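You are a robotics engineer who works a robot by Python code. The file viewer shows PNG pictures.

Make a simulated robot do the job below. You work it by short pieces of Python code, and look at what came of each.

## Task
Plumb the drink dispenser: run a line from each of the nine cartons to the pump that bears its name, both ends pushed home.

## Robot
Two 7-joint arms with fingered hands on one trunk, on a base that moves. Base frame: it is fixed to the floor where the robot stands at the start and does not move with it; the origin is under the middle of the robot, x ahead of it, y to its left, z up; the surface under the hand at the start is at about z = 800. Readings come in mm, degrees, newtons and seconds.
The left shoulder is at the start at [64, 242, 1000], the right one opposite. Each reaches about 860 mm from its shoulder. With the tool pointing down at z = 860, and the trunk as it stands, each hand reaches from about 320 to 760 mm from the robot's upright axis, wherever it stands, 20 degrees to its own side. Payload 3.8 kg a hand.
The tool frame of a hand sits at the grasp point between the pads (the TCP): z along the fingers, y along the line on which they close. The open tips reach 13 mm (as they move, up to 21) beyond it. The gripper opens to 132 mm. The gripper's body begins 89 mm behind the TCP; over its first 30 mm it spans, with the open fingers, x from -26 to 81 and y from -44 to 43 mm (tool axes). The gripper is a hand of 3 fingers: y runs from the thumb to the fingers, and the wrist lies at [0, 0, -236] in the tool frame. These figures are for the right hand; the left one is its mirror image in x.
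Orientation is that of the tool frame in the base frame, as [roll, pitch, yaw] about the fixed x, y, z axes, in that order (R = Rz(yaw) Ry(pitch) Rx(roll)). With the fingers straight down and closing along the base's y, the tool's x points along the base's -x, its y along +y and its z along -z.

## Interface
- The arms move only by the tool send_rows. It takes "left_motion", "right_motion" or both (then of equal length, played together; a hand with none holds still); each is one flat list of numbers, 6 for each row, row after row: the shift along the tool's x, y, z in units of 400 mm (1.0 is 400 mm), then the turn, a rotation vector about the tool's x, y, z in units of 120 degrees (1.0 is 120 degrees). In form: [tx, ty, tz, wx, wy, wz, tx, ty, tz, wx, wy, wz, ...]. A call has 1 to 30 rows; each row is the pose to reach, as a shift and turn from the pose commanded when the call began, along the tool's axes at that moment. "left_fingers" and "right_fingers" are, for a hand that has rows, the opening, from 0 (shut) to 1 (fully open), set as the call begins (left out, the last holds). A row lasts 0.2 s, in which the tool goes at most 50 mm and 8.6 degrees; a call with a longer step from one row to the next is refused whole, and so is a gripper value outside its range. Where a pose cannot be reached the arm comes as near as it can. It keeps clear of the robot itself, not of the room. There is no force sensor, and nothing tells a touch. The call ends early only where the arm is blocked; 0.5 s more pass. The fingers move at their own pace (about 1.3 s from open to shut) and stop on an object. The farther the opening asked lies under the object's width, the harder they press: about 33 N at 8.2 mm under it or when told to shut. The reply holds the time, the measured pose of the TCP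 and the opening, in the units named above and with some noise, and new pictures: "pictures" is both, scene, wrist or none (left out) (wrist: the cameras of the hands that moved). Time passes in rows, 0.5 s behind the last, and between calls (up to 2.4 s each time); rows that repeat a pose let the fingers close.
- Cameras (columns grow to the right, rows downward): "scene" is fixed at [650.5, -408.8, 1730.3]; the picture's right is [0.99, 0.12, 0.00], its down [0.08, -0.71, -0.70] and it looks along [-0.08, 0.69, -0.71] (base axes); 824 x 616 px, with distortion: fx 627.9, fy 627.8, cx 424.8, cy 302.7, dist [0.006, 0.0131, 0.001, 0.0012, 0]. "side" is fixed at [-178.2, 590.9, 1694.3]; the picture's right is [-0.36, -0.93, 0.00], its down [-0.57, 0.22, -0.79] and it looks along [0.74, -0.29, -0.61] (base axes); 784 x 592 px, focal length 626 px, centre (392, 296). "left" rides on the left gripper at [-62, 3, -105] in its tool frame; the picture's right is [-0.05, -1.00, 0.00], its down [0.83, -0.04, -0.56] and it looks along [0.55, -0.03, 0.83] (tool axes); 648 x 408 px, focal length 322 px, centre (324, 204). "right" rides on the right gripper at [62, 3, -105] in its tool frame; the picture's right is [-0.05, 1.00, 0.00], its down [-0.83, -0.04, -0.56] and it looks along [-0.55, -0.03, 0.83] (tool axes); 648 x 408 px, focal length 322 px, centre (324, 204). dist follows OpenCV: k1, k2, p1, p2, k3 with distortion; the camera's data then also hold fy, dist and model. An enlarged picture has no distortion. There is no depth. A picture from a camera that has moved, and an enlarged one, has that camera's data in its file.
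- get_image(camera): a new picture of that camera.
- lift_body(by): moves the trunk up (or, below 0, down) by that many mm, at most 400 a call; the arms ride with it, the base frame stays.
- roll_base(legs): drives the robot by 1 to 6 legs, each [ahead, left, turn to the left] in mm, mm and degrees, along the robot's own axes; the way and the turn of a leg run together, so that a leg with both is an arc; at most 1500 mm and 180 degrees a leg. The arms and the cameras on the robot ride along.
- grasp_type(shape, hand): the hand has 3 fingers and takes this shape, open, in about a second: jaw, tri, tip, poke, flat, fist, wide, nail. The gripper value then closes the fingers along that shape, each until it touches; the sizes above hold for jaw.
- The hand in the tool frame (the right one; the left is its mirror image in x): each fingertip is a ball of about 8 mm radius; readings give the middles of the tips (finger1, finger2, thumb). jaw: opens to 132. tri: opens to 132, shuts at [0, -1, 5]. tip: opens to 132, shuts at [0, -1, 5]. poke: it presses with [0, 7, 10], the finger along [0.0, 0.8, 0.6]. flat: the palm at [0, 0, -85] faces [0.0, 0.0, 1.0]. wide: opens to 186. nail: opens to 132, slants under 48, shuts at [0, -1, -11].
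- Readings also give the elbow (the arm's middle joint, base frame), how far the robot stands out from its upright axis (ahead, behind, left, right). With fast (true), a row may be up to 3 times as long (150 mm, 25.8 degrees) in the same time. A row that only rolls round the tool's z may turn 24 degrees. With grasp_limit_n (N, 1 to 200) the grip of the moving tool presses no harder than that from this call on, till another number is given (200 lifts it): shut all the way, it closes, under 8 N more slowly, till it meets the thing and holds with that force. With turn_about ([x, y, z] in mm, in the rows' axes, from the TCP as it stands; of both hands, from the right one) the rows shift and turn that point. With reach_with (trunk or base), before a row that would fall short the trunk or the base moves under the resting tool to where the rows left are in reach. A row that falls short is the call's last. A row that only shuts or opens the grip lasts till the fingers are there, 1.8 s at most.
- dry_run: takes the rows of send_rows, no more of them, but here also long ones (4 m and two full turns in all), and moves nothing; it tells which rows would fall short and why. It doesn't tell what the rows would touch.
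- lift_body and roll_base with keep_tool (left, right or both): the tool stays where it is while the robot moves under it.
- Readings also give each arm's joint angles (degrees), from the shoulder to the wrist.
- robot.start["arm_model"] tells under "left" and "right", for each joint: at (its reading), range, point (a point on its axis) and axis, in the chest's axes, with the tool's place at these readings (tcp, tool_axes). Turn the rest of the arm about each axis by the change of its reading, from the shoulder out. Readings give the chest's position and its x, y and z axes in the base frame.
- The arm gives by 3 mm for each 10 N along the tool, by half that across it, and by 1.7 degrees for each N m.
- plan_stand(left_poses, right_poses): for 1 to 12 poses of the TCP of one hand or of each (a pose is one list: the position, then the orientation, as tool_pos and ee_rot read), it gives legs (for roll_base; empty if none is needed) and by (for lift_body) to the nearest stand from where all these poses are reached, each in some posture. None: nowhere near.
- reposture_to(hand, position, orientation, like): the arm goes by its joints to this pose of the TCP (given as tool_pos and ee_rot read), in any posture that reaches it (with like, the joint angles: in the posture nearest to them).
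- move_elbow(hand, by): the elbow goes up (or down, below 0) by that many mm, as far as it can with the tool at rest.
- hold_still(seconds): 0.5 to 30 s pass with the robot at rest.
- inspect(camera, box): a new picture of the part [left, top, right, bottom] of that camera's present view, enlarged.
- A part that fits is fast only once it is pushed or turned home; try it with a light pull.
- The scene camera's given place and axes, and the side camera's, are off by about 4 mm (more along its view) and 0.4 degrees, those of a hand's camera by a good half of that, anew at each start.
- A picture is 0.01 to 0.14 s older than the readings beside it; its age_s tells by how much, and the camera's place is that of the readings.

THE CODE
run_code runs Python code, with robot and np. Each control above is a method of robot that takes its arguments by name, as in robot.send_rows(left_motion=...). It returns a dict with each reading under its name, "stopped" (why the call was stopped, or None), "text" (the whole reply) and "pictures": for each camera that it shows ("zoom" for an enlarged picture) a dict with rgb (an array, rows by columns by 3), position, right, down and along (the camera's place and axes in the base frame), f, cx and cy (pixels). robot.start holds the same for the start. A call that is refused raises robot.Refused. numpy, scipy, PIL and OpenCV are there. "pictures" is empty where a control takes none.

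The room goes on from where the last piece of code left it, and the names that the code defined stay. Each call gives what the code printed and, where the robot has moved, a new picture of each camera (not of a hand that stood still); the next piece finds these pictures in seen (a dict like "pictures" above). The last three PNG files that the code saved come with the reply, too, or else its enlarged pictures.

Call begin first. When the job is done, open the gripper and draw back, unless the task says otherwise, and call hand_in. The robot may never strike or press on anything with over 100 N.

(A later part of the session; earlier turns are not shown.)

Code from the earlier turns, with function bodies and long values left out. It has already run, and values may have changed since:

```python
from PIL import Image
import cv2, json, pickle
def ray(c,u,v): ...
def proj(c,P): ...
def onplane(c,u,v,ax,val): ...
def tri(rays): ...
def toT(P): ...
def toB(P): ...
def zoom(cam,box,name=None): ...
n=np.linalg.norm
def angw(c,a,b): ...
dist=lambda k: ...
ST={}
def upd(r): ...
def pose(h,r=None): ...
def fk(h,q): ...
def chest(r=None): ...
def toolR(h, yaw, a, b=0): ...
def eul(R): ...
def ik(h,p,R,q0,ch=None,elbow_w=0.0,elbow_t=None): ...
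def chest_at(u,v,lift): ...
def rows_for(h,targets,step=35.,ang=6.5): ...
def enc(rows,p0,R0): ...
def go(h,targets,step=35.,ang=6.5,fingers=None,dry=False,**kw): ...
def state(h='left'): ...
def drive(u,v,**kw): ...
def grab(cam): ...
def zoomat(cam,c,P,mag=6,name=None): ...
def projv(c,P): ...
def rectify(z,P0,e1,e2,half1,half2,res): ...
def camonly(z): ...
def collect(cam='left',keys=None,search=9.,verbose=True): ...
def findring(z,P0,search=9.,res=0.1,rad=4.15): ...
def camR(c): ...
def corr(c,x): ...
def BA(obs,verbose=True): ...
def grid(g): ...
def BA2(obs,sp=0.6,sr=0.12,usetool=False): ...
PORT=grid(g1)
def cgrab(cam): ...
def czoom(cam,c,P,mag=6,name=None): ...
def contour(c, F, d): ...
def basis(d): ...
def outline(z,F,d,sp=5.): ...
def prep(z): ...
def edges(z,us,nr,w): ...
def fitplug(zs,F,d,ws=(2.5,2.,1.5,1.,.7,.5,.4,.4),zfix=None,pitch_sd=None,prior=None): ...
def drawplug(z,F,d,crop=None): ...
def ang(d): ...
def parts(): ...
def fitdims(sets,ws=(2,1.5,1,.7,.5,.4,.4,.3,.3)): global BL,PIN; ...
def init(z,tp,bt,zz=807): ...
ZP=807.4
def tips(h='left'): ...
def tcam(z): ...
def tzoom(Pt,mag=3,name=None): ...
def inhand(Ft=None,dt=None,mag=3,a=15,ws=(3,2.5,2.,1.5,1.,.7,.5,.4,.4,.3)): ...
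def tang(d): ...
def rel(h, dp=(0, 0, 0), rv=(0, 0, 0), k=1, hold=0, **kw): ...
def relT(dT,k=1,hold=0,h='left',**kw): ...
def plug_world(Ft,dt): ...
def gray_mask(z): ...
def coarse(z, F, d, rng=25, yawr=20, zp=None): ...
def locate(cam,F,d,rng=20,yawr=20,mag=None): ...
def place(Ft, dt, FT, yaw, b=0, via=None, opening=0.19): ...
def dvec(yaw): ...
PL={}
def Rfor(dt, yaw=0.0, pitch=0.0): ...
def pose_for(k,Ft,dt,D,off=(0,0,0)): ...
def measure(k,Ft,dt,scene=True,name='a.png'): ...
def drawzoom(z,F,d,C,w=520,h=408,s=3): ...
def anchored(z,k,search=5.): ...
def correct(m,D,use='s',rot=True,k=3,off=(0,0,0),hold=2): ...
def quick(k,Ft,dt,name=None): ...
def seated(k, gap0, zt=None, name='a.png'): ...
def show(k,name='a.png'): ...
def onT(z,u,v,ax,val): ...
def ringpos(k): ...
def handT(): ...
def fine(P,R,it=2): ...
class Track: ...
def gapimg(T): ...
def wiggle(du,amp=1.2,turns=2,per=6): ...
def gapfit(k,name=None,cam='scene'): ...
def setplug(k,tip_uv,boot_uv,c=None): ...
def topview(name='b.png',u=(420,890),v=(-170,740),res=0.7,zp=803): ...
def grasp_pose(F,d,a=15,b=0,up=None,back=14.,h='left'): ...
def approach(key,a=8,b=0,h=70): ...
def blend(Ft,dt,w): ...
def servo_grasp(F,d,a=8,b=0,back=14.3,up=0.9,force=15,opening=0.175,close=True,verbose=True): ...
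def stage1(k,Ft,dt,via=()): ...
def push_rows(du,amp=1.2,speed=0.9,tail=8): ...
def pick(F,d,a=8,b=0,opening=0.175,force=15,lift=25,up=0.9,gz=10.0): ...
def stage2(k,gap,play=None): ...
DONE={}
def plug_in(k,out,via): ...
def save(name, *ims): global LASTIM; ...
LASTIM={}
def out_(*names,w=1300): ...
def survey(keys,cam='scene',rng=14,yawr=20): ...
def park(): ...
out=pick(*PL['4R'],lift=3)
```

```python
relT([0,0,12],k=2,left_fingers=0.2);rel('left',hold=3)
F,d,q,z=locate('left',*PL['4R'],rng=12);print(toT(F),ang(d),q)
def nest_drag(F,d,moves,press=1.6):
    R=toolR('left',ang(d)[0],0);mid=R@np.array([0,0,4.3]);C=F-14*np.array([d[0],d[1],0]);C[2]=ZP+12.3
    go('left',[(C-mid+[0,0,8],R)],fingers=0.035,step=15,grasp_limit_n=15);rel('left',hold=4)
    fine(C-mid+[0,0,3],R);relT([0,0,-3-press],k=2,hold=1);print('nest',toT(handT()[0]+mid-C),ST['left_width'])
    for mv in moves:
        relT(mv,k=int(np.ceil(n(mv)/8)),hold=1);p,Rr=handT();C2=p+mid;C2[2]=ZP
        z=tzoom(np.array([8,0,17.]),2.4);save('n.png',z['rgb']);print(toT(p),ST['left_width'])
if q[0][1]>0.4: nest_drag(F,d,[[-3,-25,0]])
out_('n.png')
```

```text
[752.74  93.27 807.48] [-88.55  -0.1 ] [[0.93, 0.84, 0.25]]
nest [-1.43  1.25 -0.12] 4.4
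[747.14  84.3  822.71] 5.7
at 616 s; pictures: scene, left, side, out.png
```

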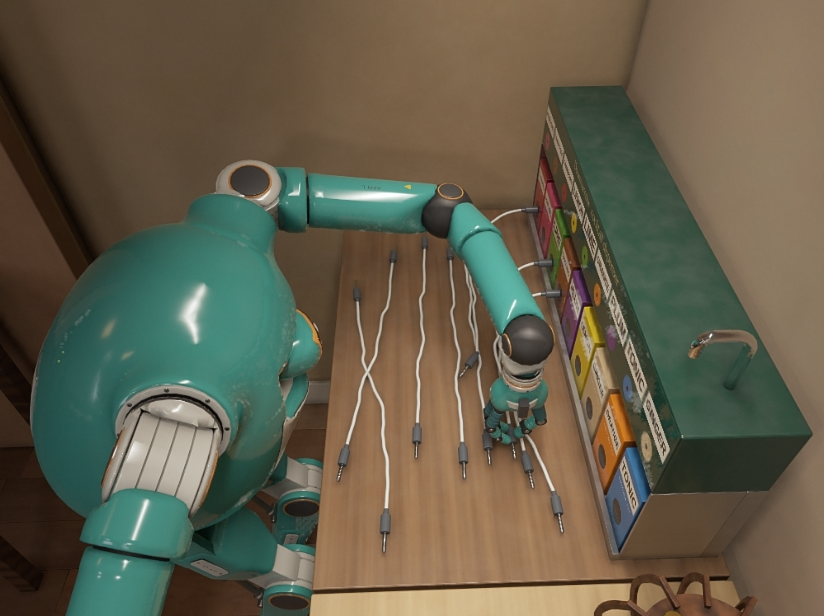

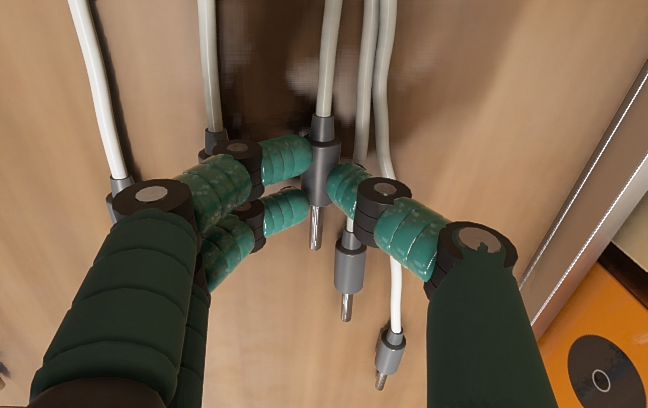

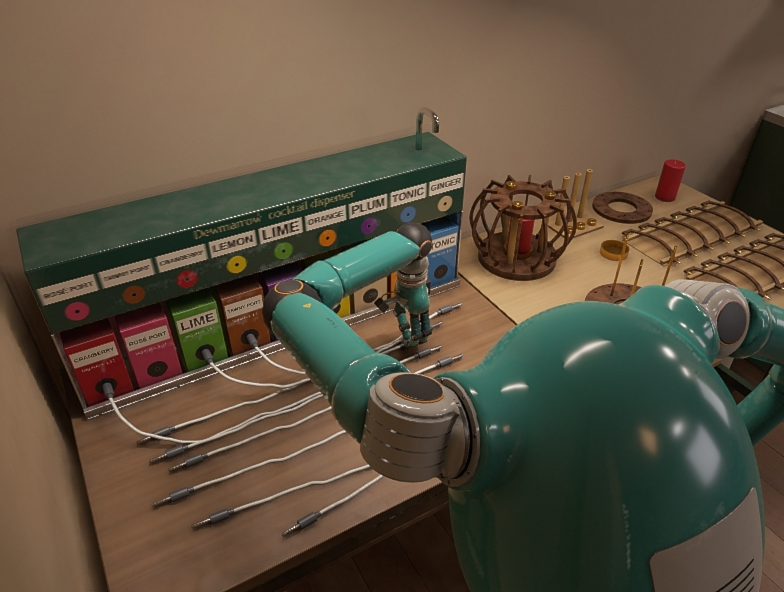

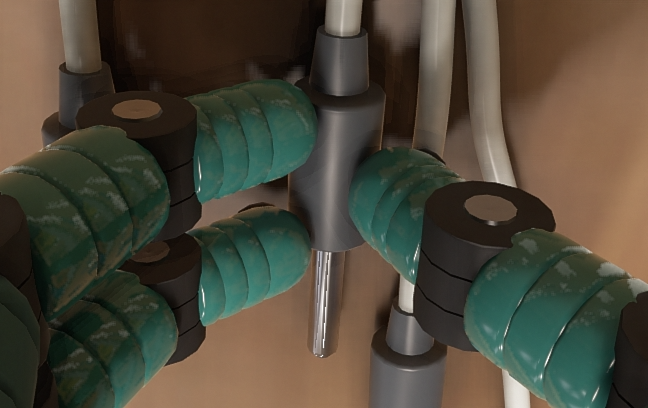

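```python
relT([-9,-22,0],k=4);relT([-2,-55,0],k=7,hold=1);z=tzoom(np.array([8,0,17.]),2.4);save('n.png',z['rgb'])
relT([0,0,50],k=3);rel('left',hold=2,left_fingers=0.175)
go('left',[(toB([700,200,1000]),toolR('left',-40,10))]);park();PL['4L']=(toB([765,534,ZP]),dvec(90));survey(['4L']);topview()
out_('b.png')
```

```text
4L [751.7 535.8] [89.5 -0.5] [[0.93, 0.89, 1.0]]
at 630 s; pictures: scene, left, side, out.png
```

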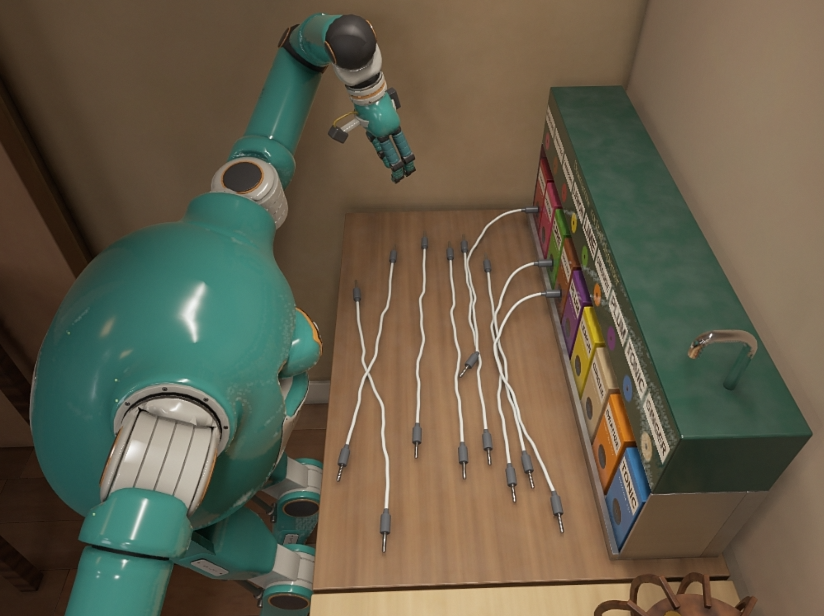

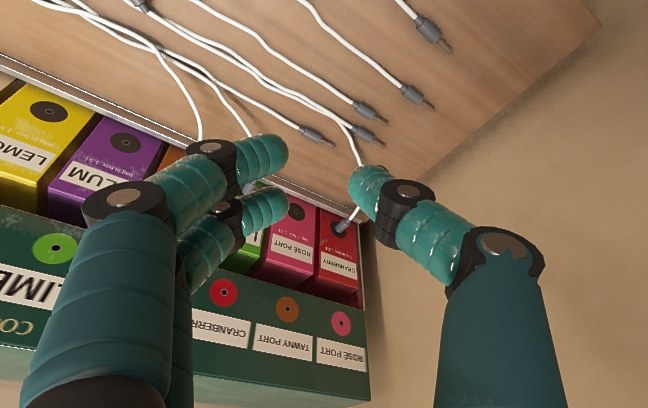

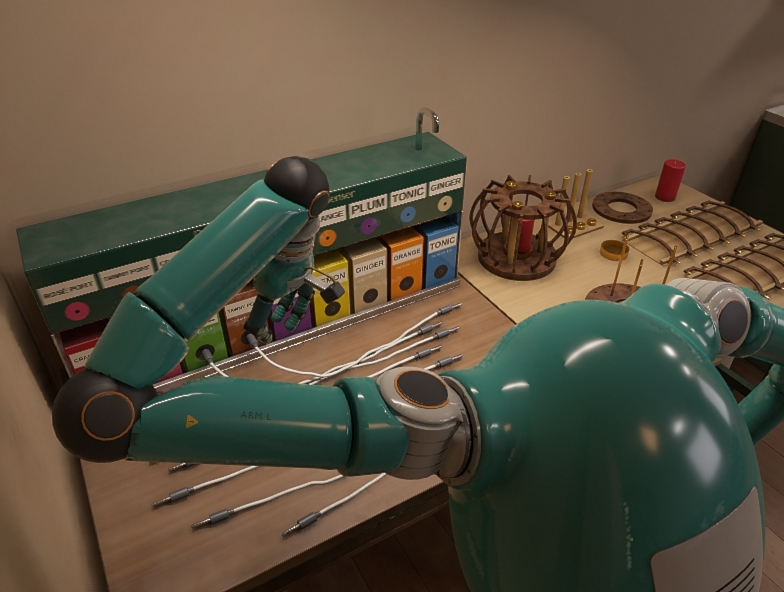

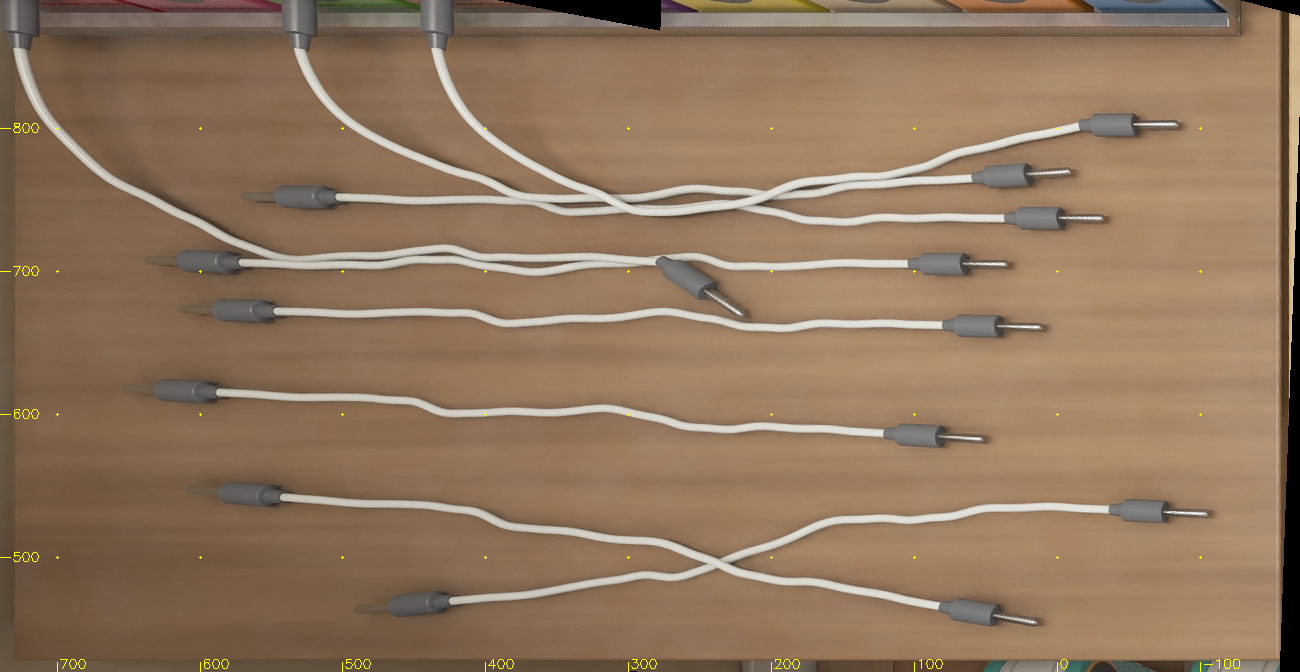

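```python
def pick(F,d,a=8,b=0,opening=0.175,force=15,lift=25,up=0.9,gz=10.0):
    out=servo_grasp(F,d,a=a,b=b,back=13.7,up=up,force=force,opening=opening,close=False)
    if out is None: return None
    Ft,dt,z1=out;G=Ft-14*dt
    if G[2]>gz: print('hand sits too high');save('c.png',drawplug(z1,Ft,dt));return None
    rel('left',hold=5,left_fingers=0.0,grasp_limit_n=force)
    Ft,dt,q,z1=inhand(Ft,dt,mag=2.7,ws=(4,3,2.5,2.,1.5,1.,.7,.5,.4,.3));i1=drawplug(z1,Ft,dt)
    relT([0,0,8],k=2,hold=3)
    Ft,dt,q,z2=inhand(Ft,dt,mag=2.7);G=Ft-14*dt;print('lifted',Ft,tang(dt),q,'G',G,ST['left_width'])
    save('c.png',i1[:,100:550],drawplug(z2,Ft,dt)[:,100:550])
    if G[2]>gz or abs(G[0]+0.5)>2.4 or q[0][0]<0.55 or ST['left_width']<7.5 or ST['left_width']>15: print('grip not good');return None
    if lift: relT([0,0,lift],k=3)
    return Ft,dt
def result(ok):
    if ok: out_('b.png',w=420)
    else: out_(*[k for k in('c.png','a.png') if k in LASTIM])
go('left',[(toB([700,480,980]),toolR('left',70,10))])
approach('4L');out=pick(*PL['4L'],lift=40)
ok=plug_in('c1',out,[(toB([780,545,872]),toolR('left',45,9))]);result(ok)
```

```text
hover [752.07 535.15 807.31] 807.0 [89.75 -0.01] [[0.93, 0.76, 0.48]]
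low [751.94 534.25 807.95] 808.4 [89.75 -0.51] [[1.0, 0.84, 0.79]] last step [-1.38 -0.32 -2.45]
at [12.78  0.04 10.19] [8.53 0.05] [[1.0, 0.8, 0.83]] G [-1.07  0.03  8.12]
lifted [12.55 -1.04 10.37] [ 8.84 -0.16] [[1.0, 0.48, 0.78]] G [-1.28 -1.    8.22] 9.7
left T [810.22 568.2  863.  ] rot [179.8, -8.6, 8.5] w 9.7 q [81.6, 85.5, -64.4, 83.4, 92.5, -73.6, -72.0] elbowT [ 487.  629. 1135.] t 646.5
c1 wrist [-21.45   2.15  -0.87] ang [ 0.37 -0.2 ] ring (0.5, 1.0) q [0.76, 0.48, 0.87] e [-0.11  0.19 -0.16] | scene [-22.01   2.14  -0.39] lam -0.74 gap 0.10 ring (1, 1) sq 0.59
c1 wrist [-8.33 -0.23 -0.93] ang [ 0.04 -0.08] ring (0.49, 1.0) q [0.84, 0.47, 0.79] e [-0.48 -0.31 -0.61] | scene [-9.57 -0.24  0.13] lam -1.63 gap 0.01 ring (1, 1) sq 0.62
entered? [ 6.2  -0.23  0.63] shift in hand [-0.41 -0.23  0.21] [ 2.95 -0.2 ]
stage 1 depth [18.28 -0.36  0.35]
regrip [-35.14   1.94   5.59] 9.2 [[-11.6, 12.5, 5.8], [12.3, 15.9, 5.6], [0.2, -11.5, 3.4]]
asked/moved [(9.5, 4.6), (17.5, 12.9), (19.5, 15.0), (20.7, 15.1)]
c1 front vs mapped face 1.57 side -0.36 tilt -0.2 q 0.85
at 674 s; pictures: scene, left, side, out.png
```

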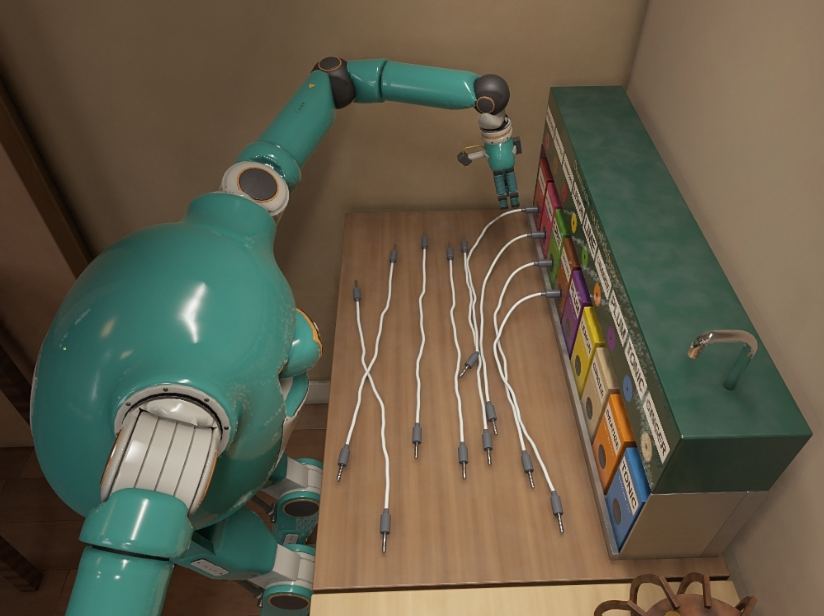

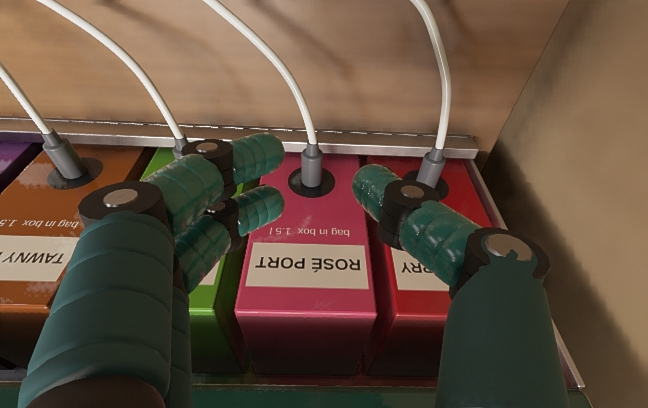

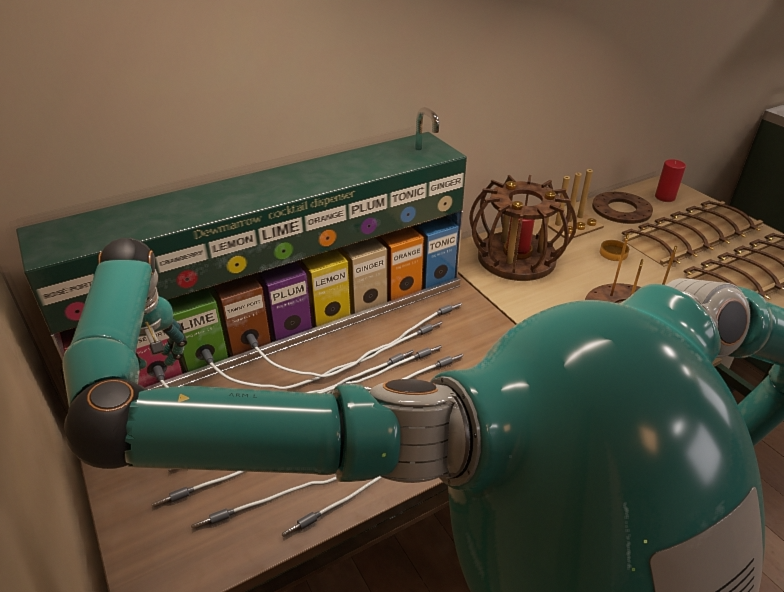

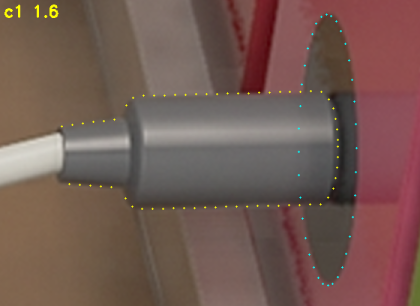

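```python
park();topview();out_('b.png')
```

```text
short by [5.74 0.54 1.8 ] t: 678.8
left_tool_pos: [496.9, 499.3, 1131.8]
left_ee_rot: [179.8, -15.0, 38.8]
left_width: 25.3
left_shape: jaw
left_fingertips: [[-12.4, 21.5, 6.0], [12.6, 21.4, 5.7], [0.1, -22.2, 4.8]]
left_joint angles: [111.0, 102.5, -37.8, 133.5, 122.2, -111.9, 5.4]
left_elbow: [303.8, 695.2, 1234.0]
right_t
at 679 s; pictures: scene, left, side, out.png
```

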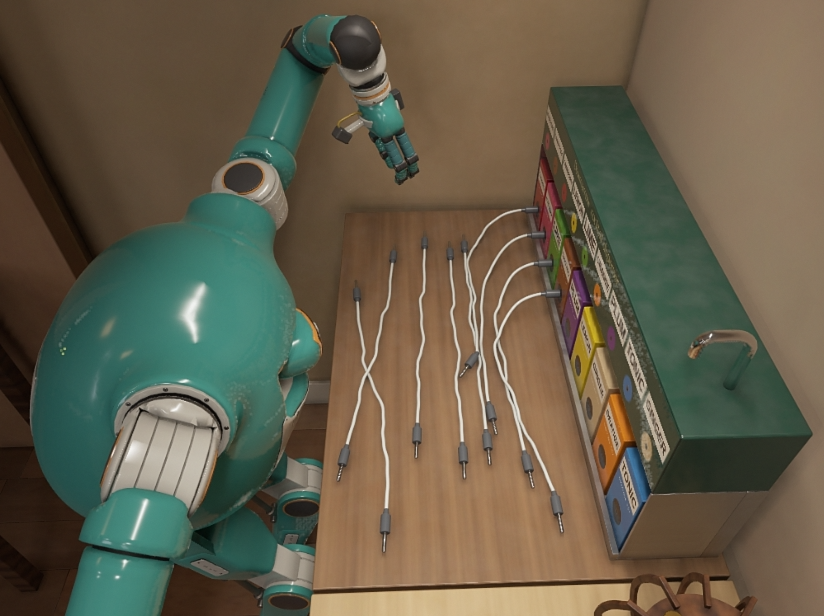

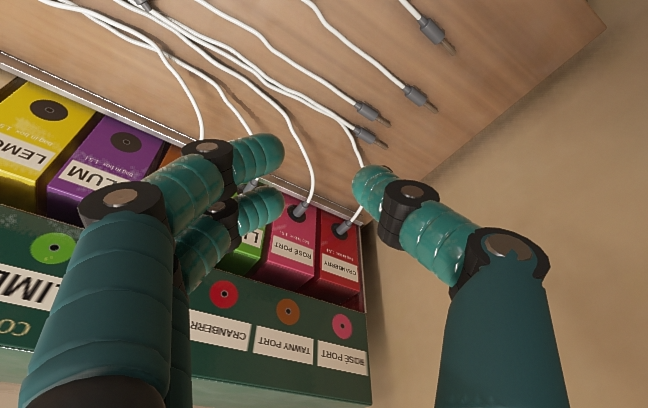

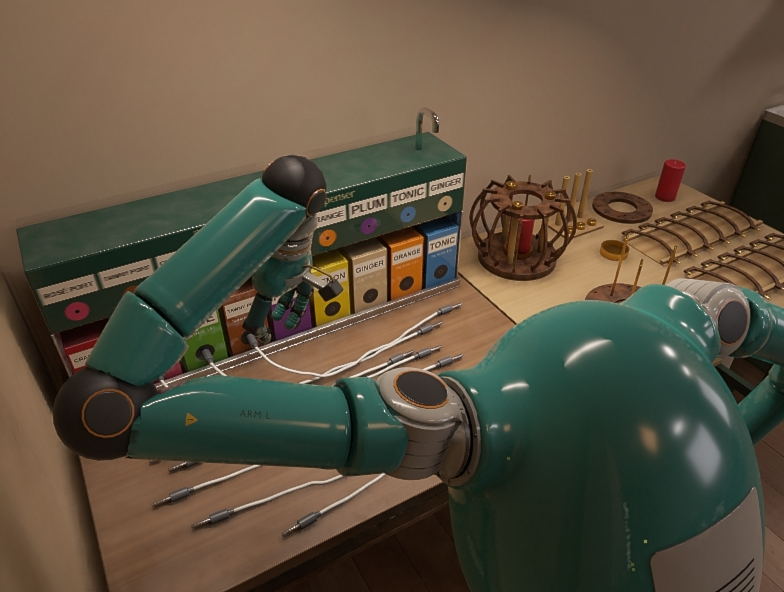

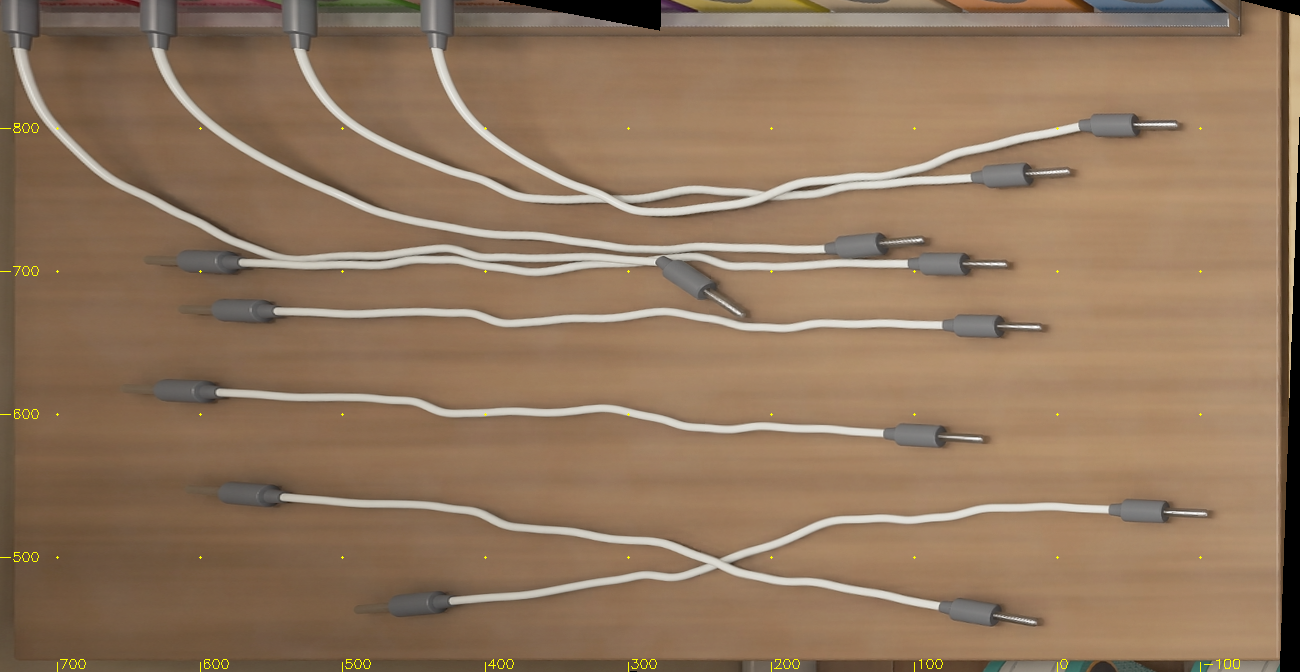

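```python
def park(): return go('left',[(toB([690,450,1080]),toolR('left',10,13)),(toB([610,420,1120]),toolR('left',15,15))])
def seed(k,u,v,yaw): PL[k]=(toB([u,v,ZP]),dvec(yaw))
seed('1R',686,243,-123);seed('4R',718,123,-86);seed('2R',802,-56,-90);seed('3R',768,17,-87)
survey(['1R','4R','2R','3R'])
go('left',[(toB([680,330,1000]),toolR('left',-60,10))],fingers=0.175)
approach('1R',b=6);state()
out=pick(*PL['1R'],b=6,lift=10,gz=10.3);out_('c.png','s.png')
```

```text
1R [685.9 242.3] [-124.3   -1.5] [[1.0, 0.89, 0.91]]
4R [718.9 120.1] [-84.4  -0.1] [[0.89, 0.86, 1.0]]
2R [801.7 -56.8] [-89.5   0.4] [[0.99, 0.85, 1.0]]
3R [767.5  18.2] [-86.2   0.1] [[0.98, 0.86, 1.0]]
short by [-4.03 -2.35 -3.9 ] t: 686.2
left_tool_pos: [619.2, 425.3, 996.1]
left_ee_rot: [179.8, -10.1, -51.6]
left_width: 23.7
left_shape: jaw
left_fingertips: [[-12.4, 19.0, 4.8], [11.8, 19.4, 5.0], [-0.2, -19.7, 4.0]]
left_joint angles: [95.5, 84.6, -51.7, 123.1, 105.7, -88.9, -86.7]
left_elbow: [401.9, 681.4, 1174.4]
right_t
left T [687.47 255.6  886.8 ] rot [-174.2, -7.7, -116.4] w 23.7 q [88.6, 67.5, -58.6, 120.0, 91.7, -84.2, -142.8] elbowT [ 564.  567. 1100.] t 688.6
hover [688.   240.68 807.28] 809.3 [-124.11   -2.1 ] [[0.68, 0.69, 0.88]]
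low [688.33 241.68 808.19] 809.4 [-124.08   -2.2 ] [[0.79, 0.91, 0.91]] last step [ 0.88  1.01 -2.65]
at [12.75  0.78 11.86] [10.25  0.34] [[0.8, 0.91, 0.77]] G [-1.02  0.7   9.37]
lifted [13.55 -0.39 16.79] [1.15 4.39] [[0.28, 0.19, 0.82]] G [-0.41 -1.46 16.51] 2.9
grip not good
at 696 s; pictures: scene, left, side, out.png
```

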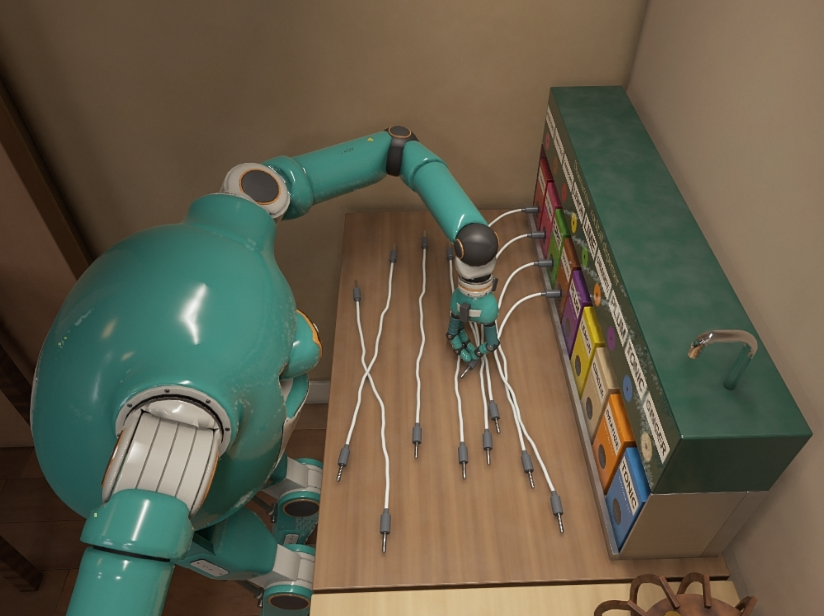

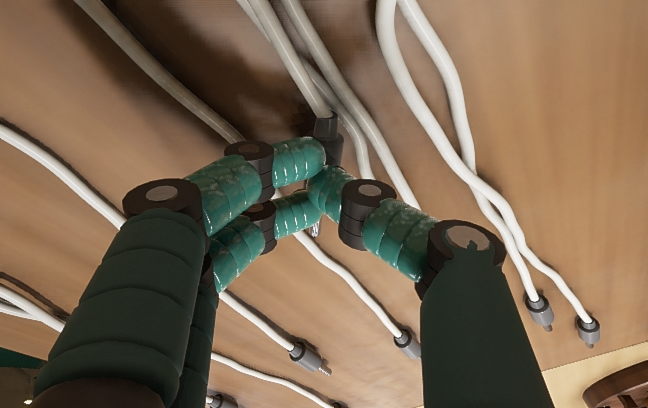

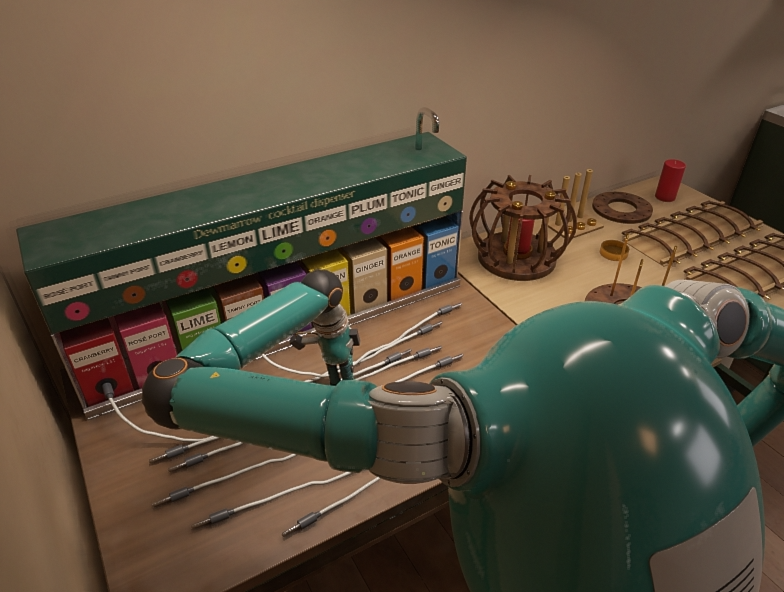

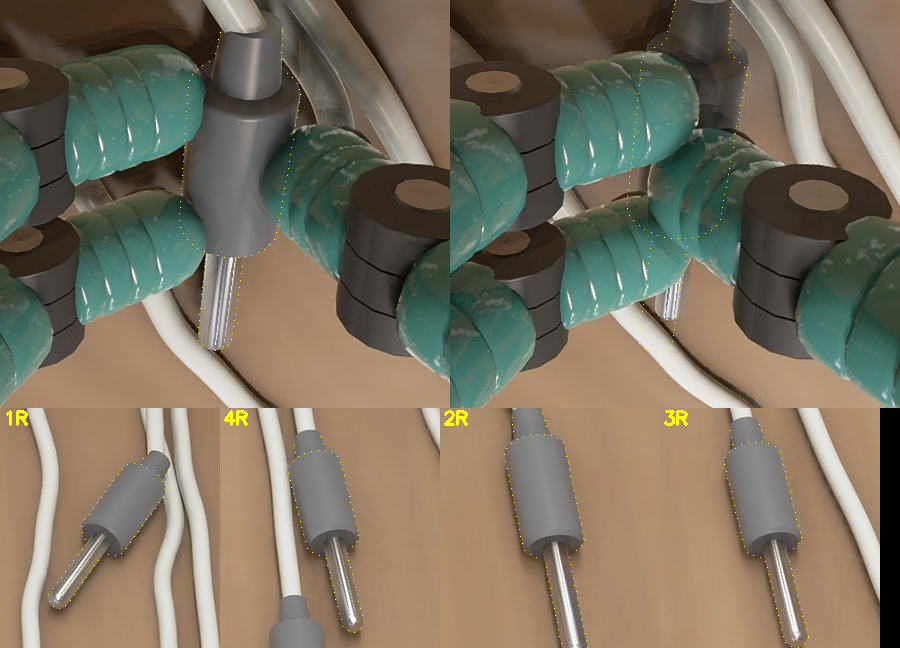

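```python
relT([0,0,14],k=2,left_fingers=0.2);rel('left',hold=3)
F,d,q,z=locate('left',*PL['1R'],rng=12);print(toT(F),ang(d),q);PL['1R']=(F,d)
out=pick(F,d,a=0,b=5,force=9,lift=14,gz=9.5)
if out:
    place(*out,[628,262],-100,opening=0.19);seed('1R',628,262,-100)
out_('c.png')
```

```text
[689.91 237.92 807.33] [-126.56   -0.31] [[0.74, 0.86, 0.77]]
hover [691.05 236.89 807.4 ] 808.0 [-126.49   -0.52] [[0.9, 0.85, 0.71]]
low [690.53 237.53 808.08] 808.7 [-126.62   -0.61] [[0.82, 0.83, 0.89]] last step [-0.02  0.44 -2.35]
at [13.12  0.34  9.2 ] [ 0.36 -0.07] [[0.79, 0.89, 0.78]] G [-0.88  0.35  9.11]
lifted [13.56 -0.97  9.06] [ 0.81 -0.51] [[0.79, 0.48, 0.78]] G [-0.43 -0.84  8.86] 11.3
at 713 s; pictures: scene, left, side, out.png
```

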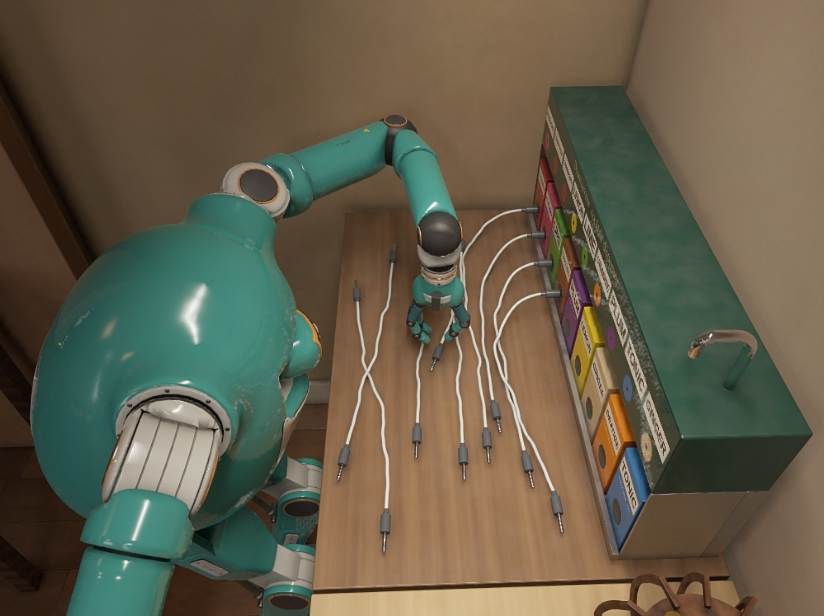

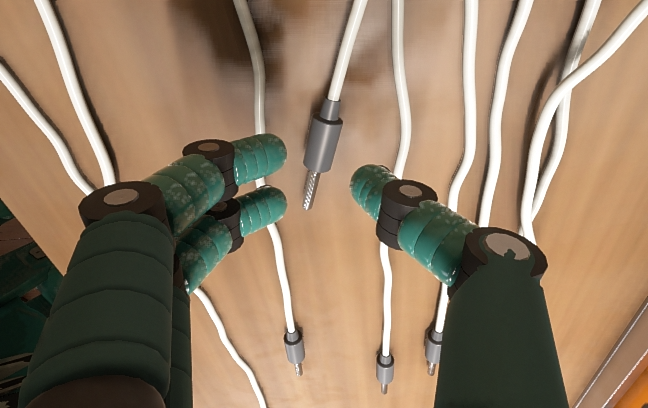

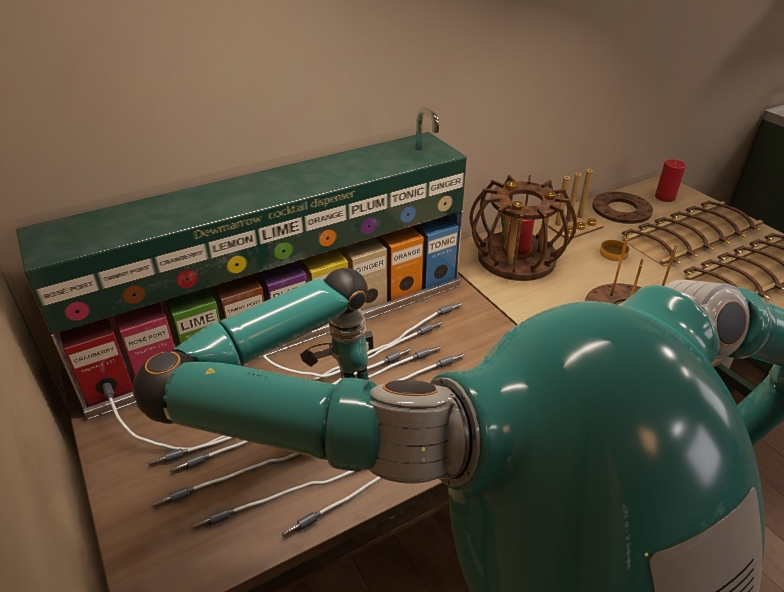

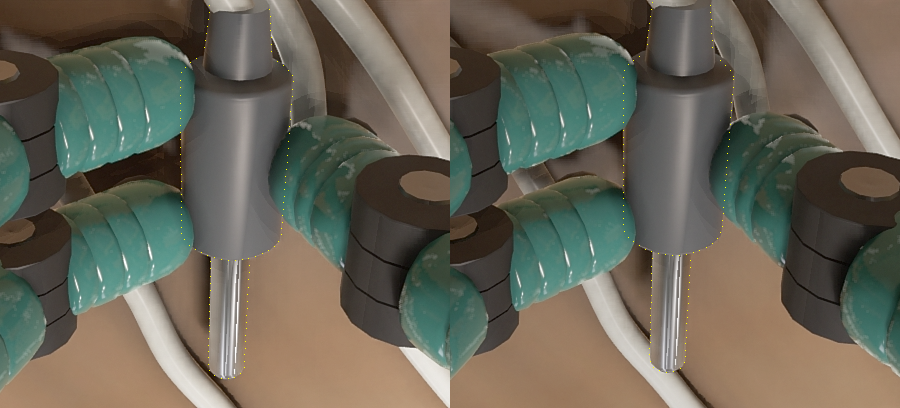

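```python
F,d,q,z=locate('left',*PL['1R'],rng=12);print(toT(F),ang(d),q);PL['1R']=(F,d)
out=pick(F,d,force=12,lift=25,gz=8.8)
ok=plug_in('p2',out,[(toB([645,335,880]),toolR('left',-80,9)),(toB([700,410,970]),toolR('left',-45,9)),(toB([775,465,1035]),toolR('left',-10,9))]);result(ok)
```

```text
[626.74 260.99 807.02] [-109.08   -1.64] [[0.96, 0.9, 1.0]]
hover [628.36 259.86 807.12] 808.3 [-108.96   -1.9 ] [[0.94, 0.85, 0.52]]
low [627.68 260.48 807.33] 808.1 [-108.91   -2.04] [[0.78, 0.77, 0.55]] last step [ 0.94 -0.15 -2.61]
at [12.24  0.61 10.95] [10.25  0.11] [[0.8, 0.8, 0.55]] G [-1.54  0.59  8.46]
lifted [11.87 -0.53 10.4 ] [10.14  0.39] [[0.83, 0.42, 0.68]] G [-1.91 -0.63  7.94] 11.6
left T [ 813.65  474.14 1040.5 ] rot [-179.6, -9.8, 8.6] w 10.5 q [97.4, 80.2, -51.7, 88.0, 91.8, -99.9, -58.4] elbowT [ 519.  601. 1176.] t 728.8
p2 wrist [-21.     0.25   0.64] ang [0.08 0.61] ring (0.5, 1.0) q [0.98, 0.42, 0.77] e [-0.14  0.64 -0.18] | scene [-20.94   0.26   0.59] lam 0.08 gap 0.06 ring (1, 1) sq 0.61
p2 wrist [-7.74  0.68 -0.87] ang [0.22 0.31] ring (0.5, 1.0) q [1.0, 0.5, 0.78] e [-0.09  0.26 -0.11] | scene [-8.29  0.67 -0.42] lam -0.71 gap 0.02 ring (1, 1) sq 0.60
p2 wrist [-8.65 -0.47 -0.62] ang [-0.21 -0.34] ring (0.5, 1.0) q [0.98, 0.48, 0.82] e [-0.13  0.28 -0.16] | scene [-8.57 -0.47 -0.69] lam 0.11 gap 0.02 ring (1, 1) sq 0.57
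entered? [ 4.66 -0.15 -0.37] shift in hand [-0.82  0.11 -0.89] [2.33 0.22]
stage 1 depth [17.68 -0.01  0.28]
regrip [-36.91   0.26   3.82] 9.7 [[-12.2, 10.7, 5.8], [11.3, 15.3, 5.0], [0.8, -12.4, 3.7]]
asked/moved [(8.8, 6.2), (16.3, 13.3), (18.3, 13.6), (19.5, 13.2)]
p2 front vs mapped face 0.37 side -0.05 tilt -0.1 q 0.94
at 757 s; pictures: scene, left, side, out.png
```

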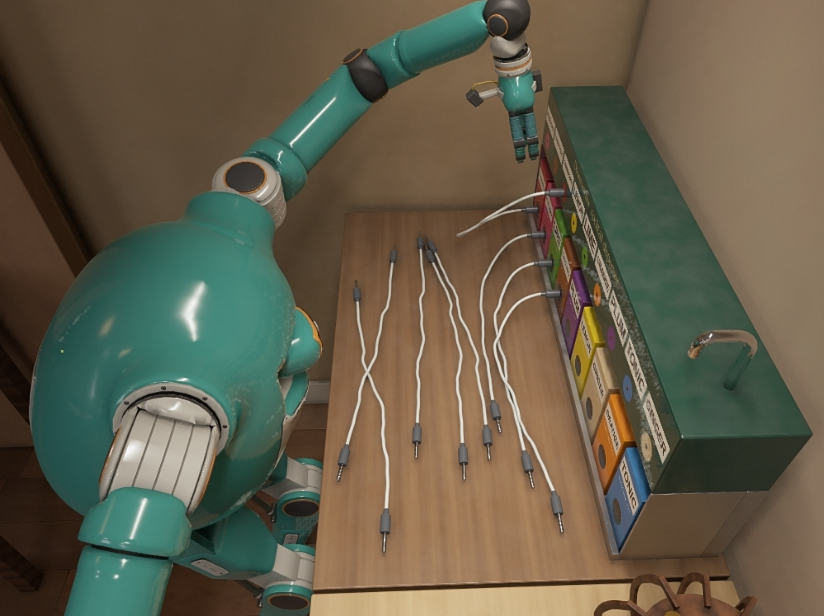

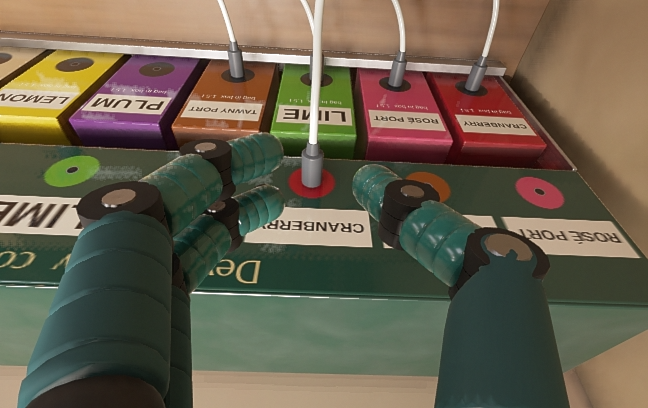

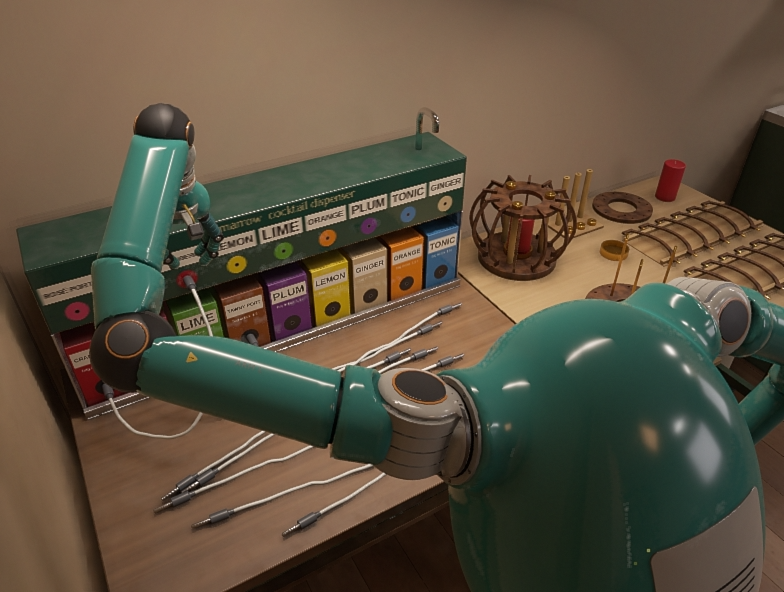

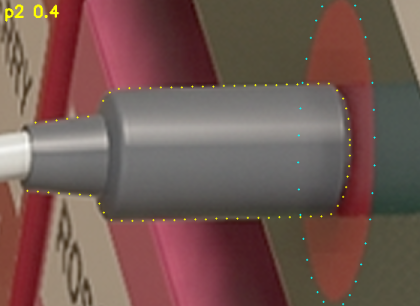

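```python
park();seed('4R',726,122,-86);survey(['4R','5R']);topview();out_('b.png')
```

```text
4R [727.  122.8] [-85.4  -0.2] [[0.9, 0.84, 1.0]]
5R [705.3  71. ] [-90.8  -0.1] [[0.97, 0.8, 1.0]]
at 763 s; pictures: scene, left, side, out.png
```

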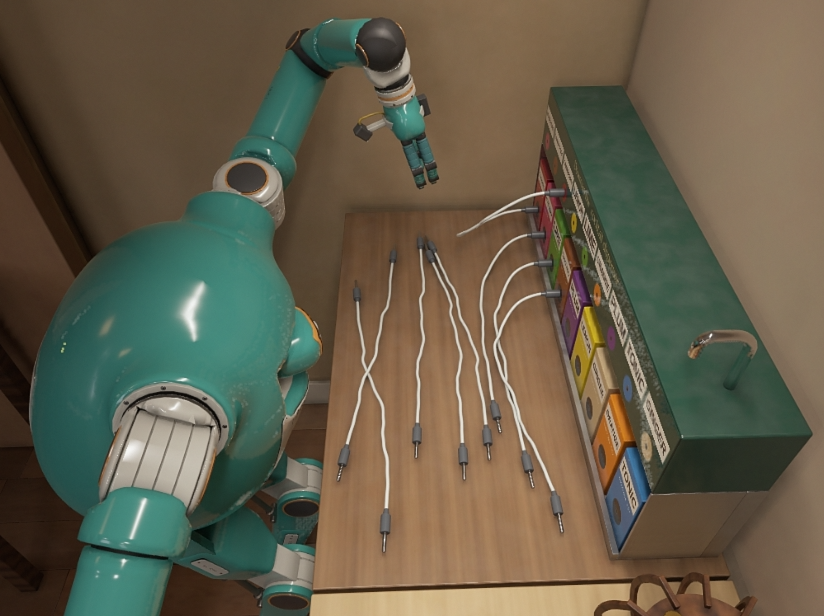

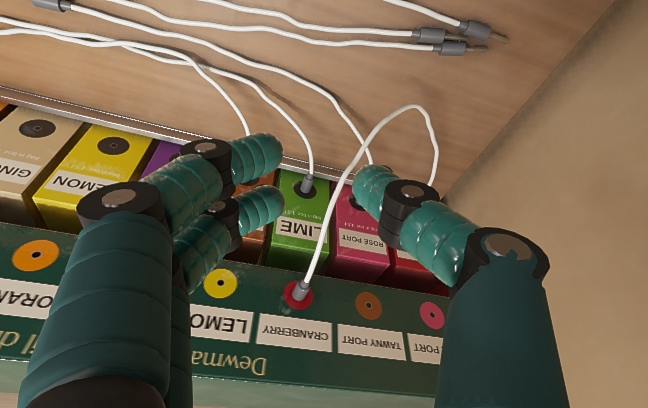

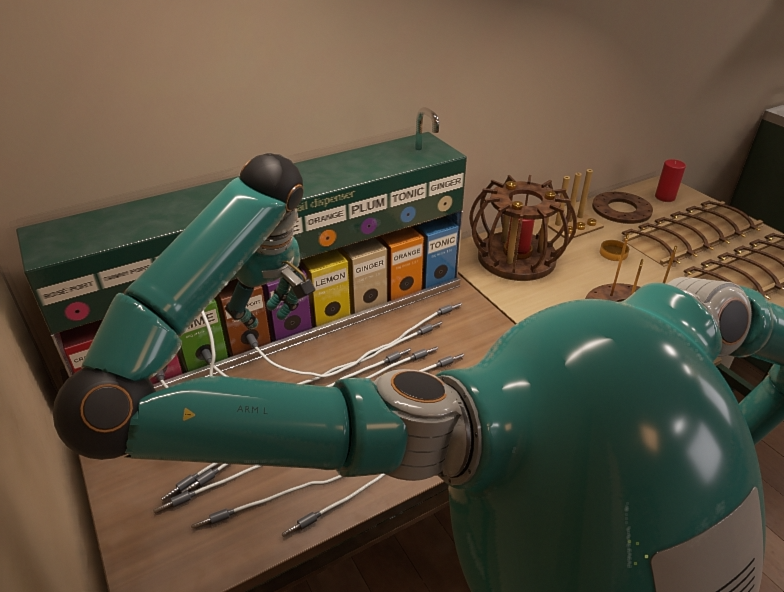

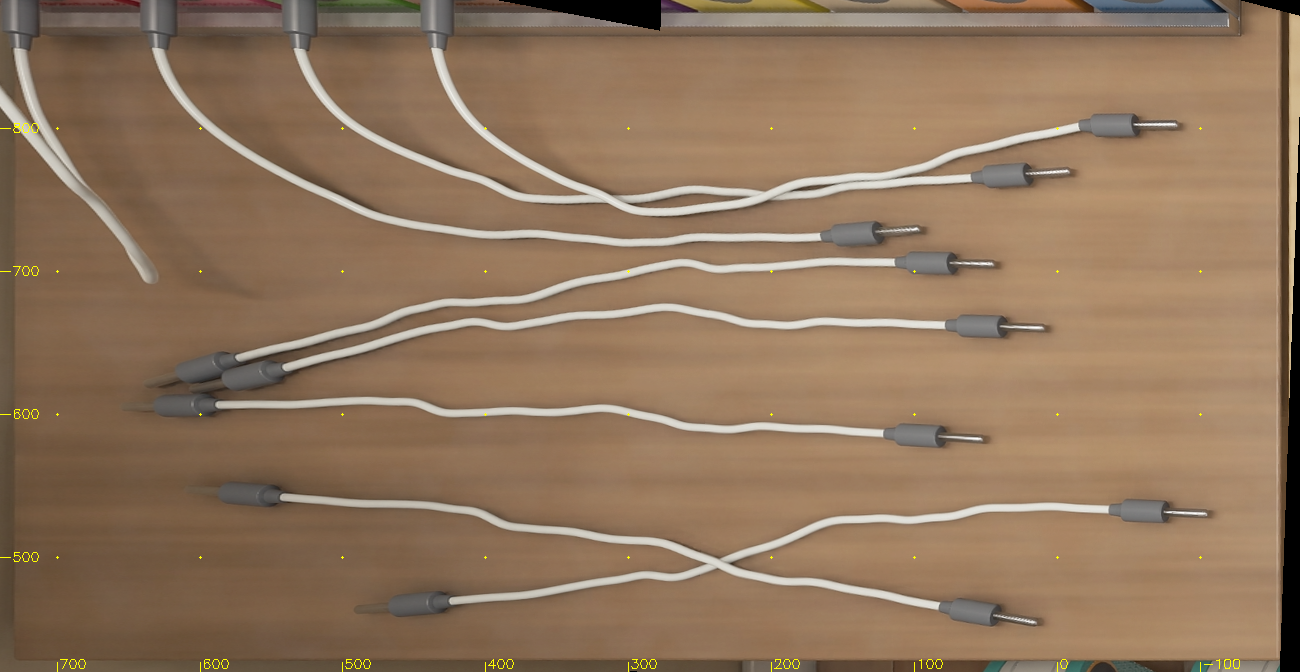

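```python
go('left',[(toB([700,250,1020]),toolR('left',-40,10))],fingers=0.175)
approach('4R',a=0,b=-5)
out=pick(*PL['4R'],a=0,b=-5,force=9,lift=14,gz=10)
if out:
    place(*out,[628,175],-100,opening=0.19);seed('4R',628,175,-100)
    F,d,q,z=locate('left',*PL['4R'],rng=12);print(toT(F),ang(d),q);PL['4R']=(F,d)
    out=pick(F,d,force=12,lift=25,gz=8.8)
out_('c.png')
```

```text
hover [728.61 122.53 807.47] 808.0 [-85.53  -0.24] [[0.95, 0.88, 0.86]]
low [728.34 123.57 807.27] 807.4 [-85.56  -0.48] [[0.95, 0.74, 0.85]] last step [ 0.1   1.65 -3.76]
at [13.04 -0.17  8.93] [0.57 0.16] [[0.95, 0.79, 0.78]] G [-0.96 -0.21  8.79]
lifted [12.22 -0.34  9.21] [ 0.91 -2.71] [[0.92, 0.47, 0.7]] G [-1.77  0.33  8.99] 7.6
[631.72 175.2  807.35] [-95.96  -0.24] [[0.96, 0.91, 0.85]]
hover [631.76 174.23 807.27] 807.1 [-96.03  -0.31] [[0.84, 0.85, 0.58]]
low [630.66 174.44 807.05] 807.1 [-96.02  -0.55] [[0.84, 0.78, 0.58]] last step [-0.34  0.76 -2.52]
at [13.06 -0.17 10.87] [8.54 0.15] [[0.81, 0.75, 0.65]] G [-0.78 -0.21  8.79]
lifted [12.59 -0.36 10.24] [8.98 0.21] [[0.86, 0.41, 1.0]] G [-1.24 -0.41  8.06] 11.6
at 791 s; pictures: scene, left, side, out.png
```

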